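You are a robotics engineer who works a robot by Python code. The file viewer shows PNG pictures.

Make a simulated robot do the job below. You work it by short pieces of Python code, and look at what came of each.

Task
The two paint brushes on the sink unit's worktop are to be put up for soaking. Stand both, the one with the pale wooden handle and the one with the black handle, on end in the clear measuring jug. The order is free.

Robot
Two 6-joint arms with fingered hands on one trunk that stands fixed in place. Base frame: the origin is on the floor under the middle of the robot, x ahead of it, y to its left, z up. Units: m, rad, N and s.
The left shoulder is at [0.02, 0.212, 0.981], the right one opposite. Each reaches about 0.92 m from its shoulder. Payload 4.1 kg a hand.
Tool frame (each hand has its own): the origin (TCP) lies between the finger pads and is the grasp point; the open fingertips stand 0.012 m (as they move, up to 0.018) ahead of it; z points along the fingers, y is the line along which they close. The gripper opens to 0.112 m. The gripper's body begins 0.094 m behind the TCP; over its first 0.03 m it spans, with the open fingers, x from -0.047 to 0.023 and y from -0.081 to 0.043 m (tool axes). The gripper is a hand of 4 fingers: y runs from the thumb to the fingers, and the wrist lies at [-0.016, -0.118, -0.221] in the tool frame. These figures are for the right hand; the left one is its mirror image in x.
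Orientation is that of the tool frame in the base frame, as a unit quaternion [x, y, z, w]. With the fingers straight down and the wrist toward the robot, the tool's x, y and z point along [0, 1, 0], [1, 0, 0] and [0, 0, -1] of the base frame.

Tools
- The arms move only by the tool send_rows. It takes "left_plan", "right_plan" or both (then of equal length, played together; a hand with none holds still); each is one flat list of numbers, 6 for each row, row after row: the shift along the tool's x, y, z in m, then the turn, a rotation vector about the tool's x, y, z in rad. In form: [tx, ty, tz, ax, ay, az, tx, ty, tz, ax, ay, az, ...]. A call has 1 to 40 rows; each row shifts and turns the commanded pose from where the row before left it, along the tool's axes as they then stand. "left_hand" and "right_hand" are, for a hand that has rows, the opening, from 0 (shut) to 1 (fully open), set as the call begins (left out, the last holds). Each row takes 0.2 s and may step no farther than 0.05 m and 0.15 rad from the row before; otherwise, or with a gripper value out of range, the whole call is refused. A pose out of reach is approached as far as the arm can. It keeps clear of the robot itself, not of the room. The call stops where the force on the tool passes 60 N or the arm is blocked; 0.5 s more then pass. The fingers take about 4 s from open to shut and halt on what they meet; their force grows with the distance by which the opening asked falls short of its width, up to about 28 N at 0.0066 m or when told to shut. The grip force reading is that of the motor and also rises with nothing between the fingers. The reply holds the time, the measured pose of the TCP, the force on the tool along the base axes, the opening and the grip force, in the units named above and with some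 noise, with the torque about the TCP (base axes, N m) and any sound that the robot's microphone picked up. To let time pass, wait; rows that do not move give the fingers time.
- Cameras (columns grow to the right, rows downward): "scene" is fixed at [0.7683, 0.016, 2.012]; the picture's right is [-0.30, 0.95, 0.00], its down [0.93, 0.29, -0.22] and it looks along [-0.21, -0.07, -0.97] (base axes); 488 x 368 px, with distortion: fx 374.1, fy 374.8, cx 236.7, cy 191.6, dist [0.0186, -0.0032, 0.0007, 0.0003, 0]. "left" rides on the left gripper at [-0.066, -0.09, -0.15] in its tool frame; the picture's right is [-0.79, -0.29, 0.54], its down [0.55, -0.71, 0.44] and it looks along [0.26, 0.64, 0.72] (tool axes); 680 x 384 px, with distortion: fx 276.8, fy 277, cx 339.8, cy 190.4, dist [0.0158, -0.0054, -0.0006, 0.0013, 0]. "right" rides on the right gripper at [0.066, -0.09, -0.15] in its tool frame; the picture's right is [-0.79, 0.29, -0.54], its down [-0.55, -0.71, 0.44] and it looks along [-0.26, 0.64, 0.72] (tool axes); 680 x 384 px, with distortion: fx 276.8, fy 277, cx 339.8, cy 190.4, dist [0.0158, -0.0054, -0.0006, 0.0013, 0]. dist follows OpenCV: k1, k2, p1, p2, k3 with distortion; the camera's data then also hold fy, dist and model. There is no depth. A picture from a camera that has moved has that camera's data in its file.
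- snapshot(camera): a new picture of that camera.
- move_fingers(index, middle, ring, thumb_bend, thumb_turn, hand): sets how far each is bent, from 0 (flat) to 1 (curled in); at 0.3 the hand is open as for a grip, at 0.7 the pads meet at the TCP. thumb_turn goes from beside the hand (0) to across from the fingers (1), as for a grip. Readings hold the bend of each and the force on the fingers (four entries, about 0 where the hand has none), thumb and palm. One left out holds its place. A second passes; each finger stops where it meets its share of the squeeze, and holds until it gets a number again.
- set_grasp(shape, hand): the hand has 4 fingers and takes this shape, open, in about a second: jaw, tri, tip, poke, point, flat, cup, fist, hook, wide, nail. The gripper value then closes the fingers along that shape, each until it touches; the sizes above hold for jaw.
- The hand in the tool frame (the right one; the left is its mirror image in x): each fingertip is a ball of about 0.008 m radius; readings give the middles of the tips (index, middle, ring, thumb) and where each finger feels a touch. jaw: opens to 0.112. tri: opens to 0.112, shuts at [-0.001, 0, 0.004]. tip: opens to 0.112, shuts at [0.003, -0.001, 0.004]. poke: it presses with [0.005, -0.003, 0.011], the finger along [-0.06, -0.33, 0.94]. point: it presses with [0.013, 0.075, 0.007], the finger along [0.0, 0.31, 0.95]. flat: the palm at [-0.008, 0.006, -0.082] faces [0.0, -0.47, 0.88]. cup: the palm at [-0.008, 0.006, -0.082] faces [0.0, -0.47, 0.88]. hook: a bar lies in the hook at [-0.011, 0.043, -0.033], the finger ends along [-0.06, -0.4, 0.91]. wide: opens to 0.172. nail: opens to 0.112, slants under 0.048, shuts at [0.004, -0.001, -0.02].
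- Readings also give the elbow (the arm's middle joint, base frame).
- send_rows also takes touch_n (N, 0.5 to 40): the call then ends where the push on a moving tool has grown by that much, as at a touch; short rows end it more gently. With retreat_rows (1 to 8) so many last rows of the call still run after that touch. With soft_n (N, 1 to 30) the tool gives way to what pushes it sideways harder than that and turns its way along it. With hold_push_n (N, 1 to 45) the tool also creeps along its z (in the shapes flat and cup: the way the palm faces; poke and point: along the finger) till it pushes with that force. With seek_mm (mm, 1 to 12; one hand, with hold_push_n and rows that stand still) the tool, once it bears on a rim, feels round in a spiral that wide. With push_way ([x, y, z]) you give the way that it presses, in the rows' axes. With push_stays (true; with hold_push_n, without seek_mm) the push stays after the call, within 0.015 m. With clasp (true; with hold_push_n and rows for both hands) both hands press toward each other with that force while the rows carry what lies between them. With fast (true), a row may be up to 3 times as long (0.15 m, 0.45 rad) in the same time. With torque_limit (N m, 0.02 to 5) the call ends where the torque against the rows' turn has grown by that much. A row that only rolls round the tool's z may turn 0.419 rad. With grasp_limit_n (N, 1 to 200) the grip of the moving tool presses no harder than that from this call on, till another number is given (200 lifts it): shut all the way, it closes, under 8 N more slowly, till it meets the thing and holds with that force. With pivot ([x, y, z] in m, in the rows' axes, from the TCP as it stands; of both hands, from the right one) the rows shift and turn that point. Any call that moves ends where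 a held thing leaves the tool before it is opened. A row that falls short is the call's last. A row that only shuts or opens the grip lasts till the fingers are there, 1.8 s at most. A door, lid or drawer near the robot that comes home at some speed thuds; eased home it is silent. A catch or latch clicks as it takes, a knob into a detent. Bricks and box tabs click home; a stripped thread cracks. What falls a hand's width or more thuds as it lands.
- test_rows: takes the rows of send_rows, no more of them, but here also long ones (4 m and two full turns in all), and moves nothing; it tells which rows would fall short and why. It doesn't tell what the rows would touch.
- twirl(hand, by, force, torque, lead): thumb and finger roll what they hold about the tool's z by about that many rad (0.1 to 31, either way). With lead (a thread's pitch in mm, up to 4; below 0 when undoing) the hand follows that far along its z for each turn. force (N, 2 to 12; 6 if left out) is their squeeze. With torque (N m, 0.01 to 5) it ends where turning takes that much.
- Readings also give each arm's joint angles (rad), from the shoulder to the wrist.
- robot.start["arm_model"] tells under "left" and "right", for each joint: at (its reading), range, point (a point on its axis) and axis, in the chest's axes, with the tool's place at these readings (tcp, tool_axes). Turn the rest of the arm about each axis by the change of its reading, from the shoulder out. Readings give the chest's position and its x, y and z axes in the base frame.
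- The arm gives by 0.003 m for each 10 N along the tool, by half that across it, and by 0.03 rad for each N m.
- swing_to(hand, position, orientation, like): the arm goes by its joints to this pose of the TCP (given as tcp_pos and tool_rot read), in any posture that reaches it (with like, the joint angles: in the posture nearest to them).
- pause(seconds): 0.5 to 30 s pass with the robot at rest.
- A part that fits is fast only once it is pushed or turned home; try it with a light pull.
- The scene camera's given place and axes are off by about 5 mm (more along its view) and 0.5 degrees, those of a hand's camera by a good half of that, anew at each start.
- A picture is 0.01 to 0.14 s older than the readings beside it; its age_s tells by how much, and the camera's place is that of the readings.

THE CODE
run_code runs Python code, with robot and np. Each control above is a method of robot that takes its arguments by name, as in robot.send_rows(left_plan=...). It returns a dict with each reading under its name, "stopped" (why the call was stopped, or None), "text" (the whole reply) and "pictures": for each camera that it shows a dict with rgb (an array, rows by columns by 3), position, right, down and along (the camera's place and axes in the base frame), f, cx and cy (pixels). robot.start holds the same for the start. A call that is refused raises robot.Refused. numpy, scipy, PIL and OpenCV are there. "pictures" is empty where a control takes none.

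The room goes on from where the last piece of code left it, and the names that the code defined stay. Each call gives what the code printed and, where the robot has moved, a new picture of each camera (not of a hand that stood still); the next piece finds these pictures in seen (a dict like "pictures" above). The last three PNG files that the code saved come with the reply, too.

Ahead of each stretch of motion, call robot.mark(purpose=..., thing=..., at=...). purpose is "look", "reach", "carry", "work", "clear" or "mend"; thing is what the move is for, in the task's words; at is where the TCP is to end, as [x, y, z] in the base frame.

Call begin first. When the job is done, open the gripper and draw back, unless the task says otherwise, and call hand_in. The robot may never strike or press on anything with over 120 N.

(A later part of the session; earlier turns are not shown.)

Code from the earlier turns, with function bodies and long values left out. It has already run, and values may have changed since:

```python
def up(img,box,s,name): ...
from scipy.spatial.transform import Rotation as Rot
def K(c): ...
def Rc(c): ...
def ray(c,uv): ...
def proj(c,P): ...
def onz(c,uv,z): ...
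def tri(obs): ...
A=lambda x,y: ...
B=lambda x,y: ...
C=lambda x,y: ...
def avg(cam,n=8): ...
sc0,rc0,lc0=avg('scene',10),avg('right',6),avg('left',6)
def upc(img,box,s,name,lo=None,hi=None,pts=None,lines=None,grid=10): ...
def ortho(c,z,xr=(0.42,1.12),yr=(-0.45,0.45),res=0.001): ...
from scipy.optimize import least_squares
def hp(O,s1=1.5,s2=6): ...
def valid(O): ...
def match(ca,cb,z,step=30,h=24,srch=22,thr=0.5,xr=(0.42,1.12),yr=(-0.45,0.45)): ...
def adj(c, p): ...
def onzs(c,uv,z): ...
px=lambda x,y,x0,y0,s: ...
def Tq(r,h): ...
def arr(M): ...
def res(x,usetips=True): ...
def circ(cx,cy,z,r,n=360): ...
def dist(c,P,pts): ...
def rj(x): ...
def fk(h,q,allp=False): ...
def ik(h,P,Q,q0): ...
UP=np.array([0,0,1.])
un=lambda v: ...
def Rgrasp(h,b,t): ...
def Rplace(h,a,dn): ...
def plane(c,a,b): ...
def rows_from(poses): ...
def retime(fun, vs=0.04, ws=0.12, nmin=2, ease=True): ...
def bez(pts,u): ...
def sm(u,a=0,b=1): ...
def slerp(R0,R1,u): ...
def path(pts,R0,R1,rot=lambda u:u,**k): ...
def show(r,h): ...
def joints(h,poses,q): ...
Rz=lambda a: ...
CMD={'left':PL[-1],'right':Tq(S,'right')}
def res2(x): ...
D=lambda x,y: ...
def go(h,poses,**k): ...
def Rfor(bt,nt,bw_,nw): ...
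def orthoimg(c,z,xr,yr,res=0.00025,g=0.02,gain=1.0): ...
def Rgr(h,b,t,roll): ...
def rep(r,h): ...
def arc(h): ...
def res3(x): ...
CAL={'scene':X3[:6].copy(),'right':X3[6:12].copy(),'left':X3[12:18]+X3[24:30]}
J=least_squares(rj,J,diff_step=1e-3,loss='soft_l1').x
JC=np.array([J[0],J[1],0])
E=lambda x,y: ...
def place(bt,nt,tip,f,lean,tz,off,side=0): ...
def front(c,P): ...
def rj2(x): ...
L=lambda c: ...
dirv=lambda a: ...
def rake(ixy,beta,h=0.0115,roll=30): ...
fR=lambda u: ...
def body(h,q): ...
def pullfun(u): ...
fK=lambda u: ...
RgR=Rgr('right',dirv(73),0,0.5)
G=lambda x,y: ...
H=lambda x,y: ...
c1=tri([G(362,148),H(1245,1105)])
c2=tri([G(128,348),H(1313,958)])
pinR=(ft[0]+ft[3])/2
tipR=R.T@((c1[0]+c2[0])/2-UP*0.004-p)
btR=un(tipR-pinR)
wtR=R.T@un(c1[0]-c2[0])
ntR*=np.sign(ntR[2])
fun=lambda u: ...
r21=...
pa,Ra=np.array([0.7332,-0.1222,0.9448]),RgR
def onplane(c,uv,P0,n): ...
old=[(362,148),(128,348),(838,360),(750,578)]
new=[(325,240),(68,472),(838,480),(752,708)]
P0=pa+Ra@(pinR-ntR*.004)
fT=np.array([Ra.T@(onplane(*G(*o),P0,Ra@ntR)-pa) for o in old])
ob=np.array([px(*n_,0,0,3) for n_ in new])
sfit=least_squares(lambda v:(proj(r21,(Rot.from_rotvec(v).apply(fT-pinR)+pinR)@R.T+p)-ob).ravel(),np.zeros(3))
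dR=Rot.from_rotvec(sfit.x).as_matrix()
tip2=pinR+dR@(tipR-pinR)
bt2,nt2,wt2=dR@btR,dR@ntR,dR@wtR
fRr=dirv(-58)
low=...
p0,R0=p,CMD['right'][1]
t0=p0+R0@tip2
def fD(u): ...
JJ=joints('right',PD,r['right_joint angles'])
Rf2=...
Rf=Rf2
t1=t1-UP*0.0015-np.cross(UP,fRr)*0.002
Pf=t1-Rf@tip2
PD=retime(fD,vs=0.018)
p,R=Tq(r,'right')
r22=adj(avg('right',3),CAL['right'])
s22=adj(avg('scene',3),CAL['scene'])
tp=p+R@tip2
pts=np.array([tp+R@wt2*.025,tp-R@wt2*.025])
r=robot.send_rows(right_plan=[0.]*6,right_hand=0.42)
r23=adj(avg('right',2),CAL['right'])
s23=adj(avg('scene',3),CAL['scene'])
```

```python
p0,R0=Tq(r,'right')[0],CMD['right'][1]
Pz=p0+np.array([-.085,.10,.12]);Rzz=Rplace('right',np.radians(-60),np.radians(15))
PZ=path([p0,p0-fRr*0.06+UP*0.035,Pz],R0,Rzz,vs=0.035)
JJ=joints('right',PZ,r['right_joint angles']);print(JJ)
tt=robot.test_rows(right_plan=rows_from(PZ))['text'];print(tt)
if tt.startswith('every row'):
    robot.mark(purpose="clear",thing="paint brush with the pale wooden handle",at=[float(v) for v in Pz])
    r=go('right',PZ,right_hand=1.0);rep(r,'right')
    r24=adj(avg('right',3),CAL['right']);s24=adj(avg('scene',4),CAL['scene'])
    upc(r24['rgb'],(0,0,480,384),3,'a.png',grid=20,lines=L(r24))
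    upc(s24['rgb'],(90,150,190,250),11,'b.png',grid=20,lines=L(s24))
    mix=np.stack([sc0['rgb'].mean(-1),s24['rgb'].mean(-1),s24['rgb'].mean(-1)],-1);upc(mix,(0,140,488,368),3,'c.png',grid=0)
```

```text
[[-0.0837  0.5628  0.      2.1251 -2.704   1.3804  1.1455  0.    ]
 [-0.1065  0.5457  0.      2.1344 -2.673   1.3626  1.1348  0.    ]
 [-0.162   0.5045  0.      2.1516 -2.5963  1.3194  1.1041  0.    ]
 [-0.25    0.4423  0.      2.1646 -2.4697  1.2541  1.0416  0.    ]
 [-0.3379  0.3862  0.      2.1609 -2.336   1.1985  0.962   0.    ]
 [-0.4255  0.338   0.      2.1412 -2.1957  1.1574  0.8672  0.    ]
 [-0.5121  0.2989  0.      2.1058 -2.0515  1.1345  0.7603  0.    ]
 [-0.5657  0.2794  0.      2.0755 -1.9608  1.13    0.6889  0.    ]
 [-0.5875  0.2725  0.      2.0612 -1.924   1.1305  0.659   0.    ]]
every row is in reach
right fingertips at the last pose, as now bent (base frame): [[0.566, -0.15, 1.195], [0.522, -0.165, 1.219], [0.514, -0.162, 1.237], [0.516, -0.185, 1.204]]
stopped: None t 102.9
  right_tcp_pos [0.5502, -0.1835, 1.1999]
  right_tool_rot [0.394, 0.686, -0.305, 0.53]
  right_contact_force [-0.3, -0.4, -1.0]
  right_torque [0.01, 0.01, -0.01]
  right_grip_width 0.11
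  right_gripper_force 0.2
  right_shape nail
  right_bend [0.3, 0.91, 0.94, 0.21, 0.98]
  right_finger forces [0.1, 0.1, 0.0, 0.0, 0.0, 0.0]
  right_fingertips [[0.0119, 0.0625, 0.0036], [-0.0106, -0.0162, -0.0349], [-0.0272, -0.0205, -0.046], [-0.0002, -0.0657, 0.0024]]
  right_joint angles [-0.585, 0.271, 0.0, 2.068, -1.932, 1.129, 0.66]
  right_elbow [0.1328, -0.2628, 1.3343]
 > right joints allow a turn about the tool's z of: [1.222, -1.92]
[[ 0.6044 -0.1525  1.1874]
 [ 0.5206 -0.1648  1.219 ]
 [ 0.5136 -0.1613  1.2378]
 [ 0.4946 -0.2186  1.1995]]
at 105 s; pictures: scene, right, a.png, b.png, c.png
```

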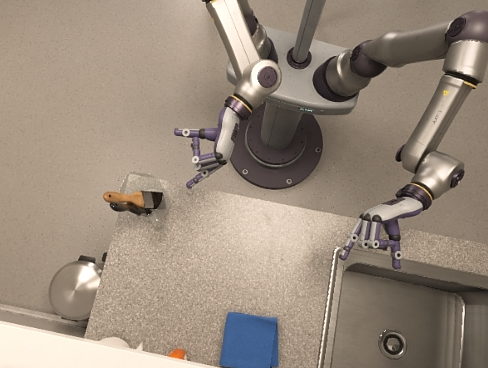

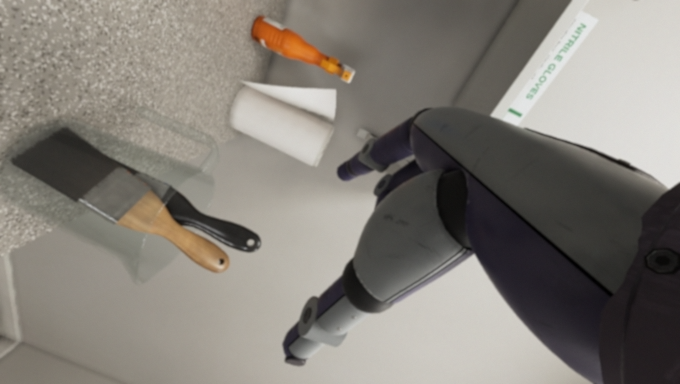

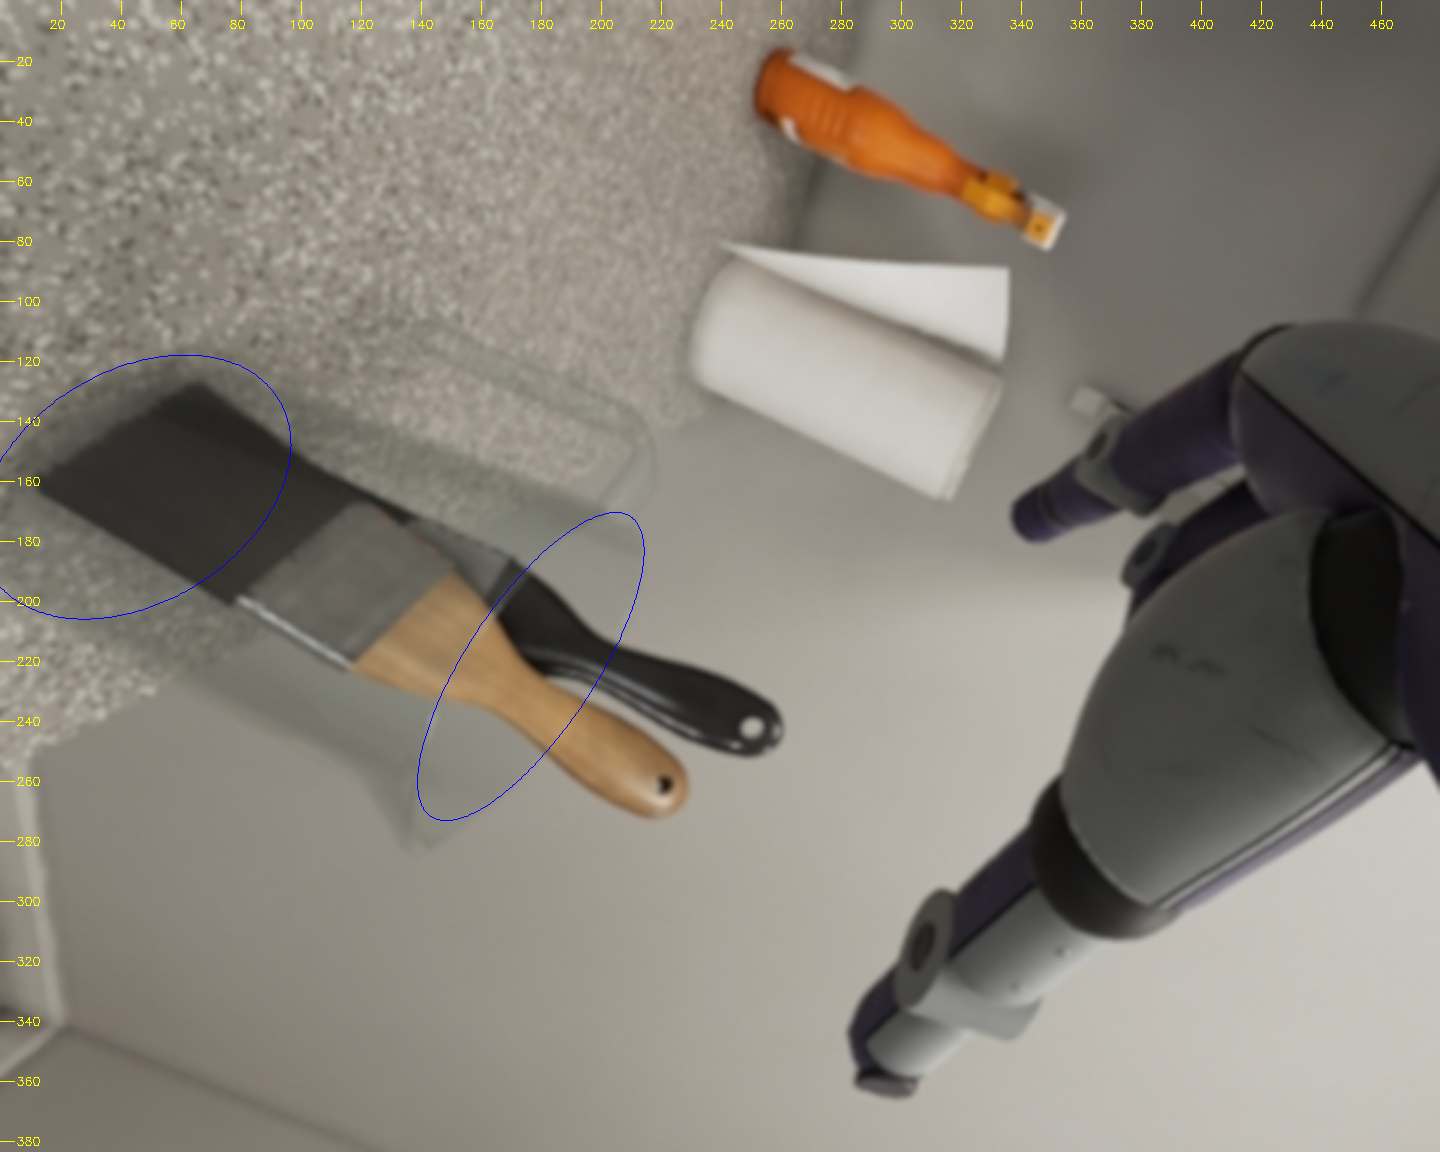

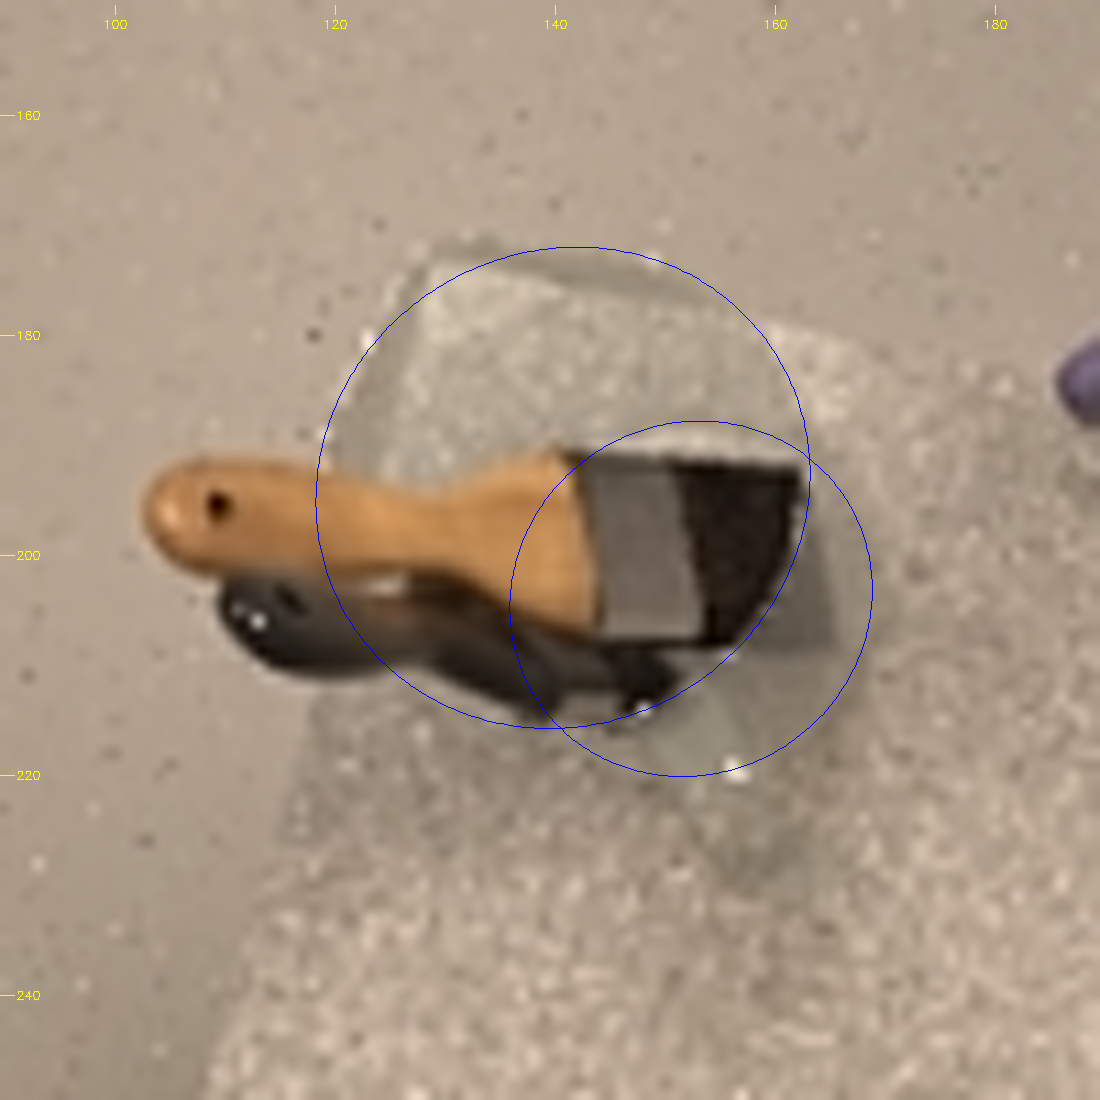

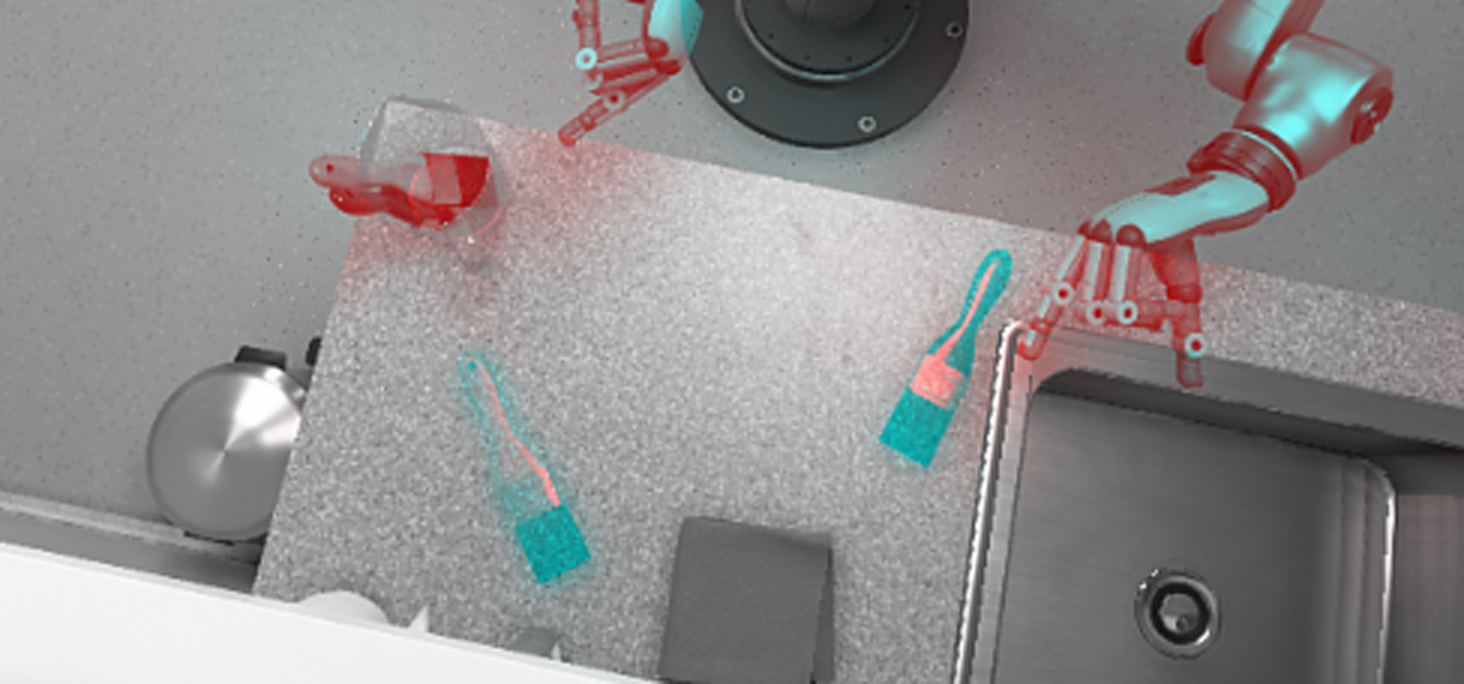

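```python
G=lambda x,y:(r24,px(x,y,0,0,3));H=lambda x,y:(s24,px(x,y,90,150,11))
wh=tri([G(664,785),H(218,505)]);w1=tri([G(200,382),H(835,652)]);w2=tri([G(35,482),H(812,470)]);bh=tri([G(751,727),H(288,603)])
print(wh,w1,w2,bh,sep='\n')
wt_=(w1[0]+w2[0])/2;v=wh[0]-wt_;print('wood lean',np.degrees(np.arccos(v[2]/np.linalg.norm(v))),np.linalg.norm(v),wt_-JC)
v=bh[0]-(JC+[.013,-.008,.915]);print('black lean',np.degrees(np.arccos(v[2]/np.linalg.norm(v))),np.linalg.norm(v))
r=robot.pause(seconds=2);print([l for l in r['text'].splitlines() if not l.startswith(('left_','right_'))])
r25=avg('right',3)
mix=np.stack([r24['rgb'].mean(-1),r25['rgb'].mean(-1),r25['rgb'].mean(-1)],-1);upc(mix,(0,80,300,310),4,'a.png',grid=0)
```

```text
(array([ 0.6726, -0.3526,  1.1005]), [array([ 0.1, -0.3]), array([-0.1, -0.1])])
(array([ 0.6426, -0.2489,  0.9203]), [array([ 0.1, -0.7]), array([-0.2, -0.1])])
(array([ 0.5963, -0.2725,  0.9216]), [array([ 0.5, -2.1]), array([-0.5, -0.4])])
(array([ 0.6911, -0.3213,  1.1221]), [array([ 0.1, -0.4]), array([-0.1, -0.2])])
wood lean 30.591574564867717 0.20855470439086446 [-0.0196  0.032   0.921 ]
black lean 12.03091292698031 0.2117192508208303
['t: 108.7', 'chest position: [0.0, 0.0002, 0.9809]', 'chest axes: [[1.0, 0.0, 0.0], [0.0, 1.0, 0.0], [0.0, 0.0, 1.0]]']
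at 110 s; pictures: scene, a.png
```

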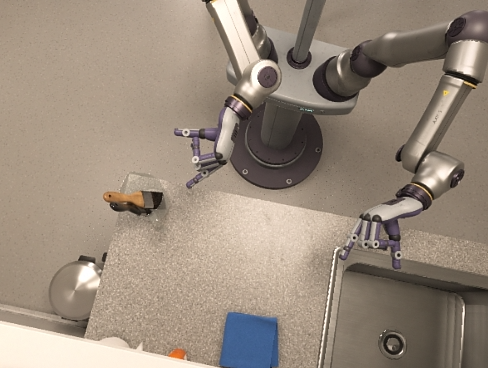

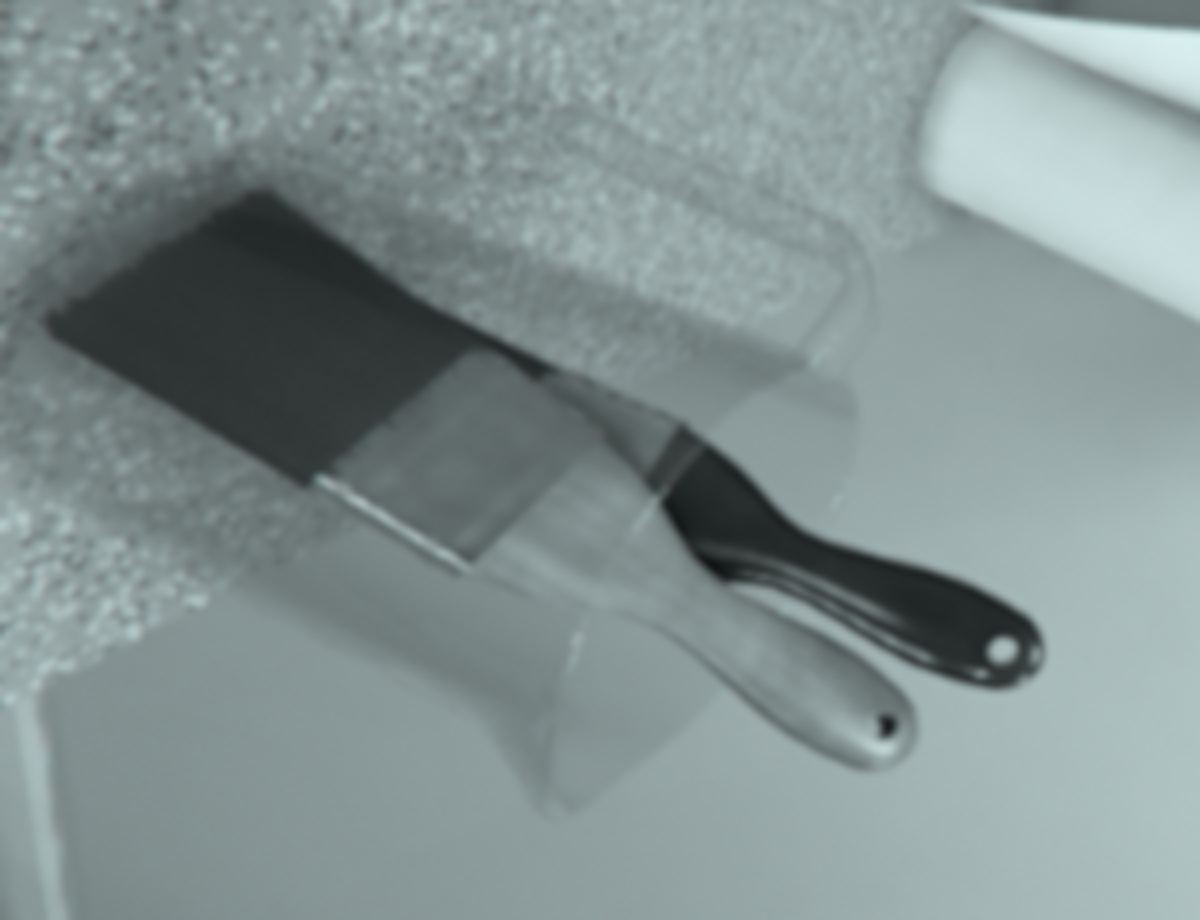

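Request:
hand_in()

```text
Handed in.
```

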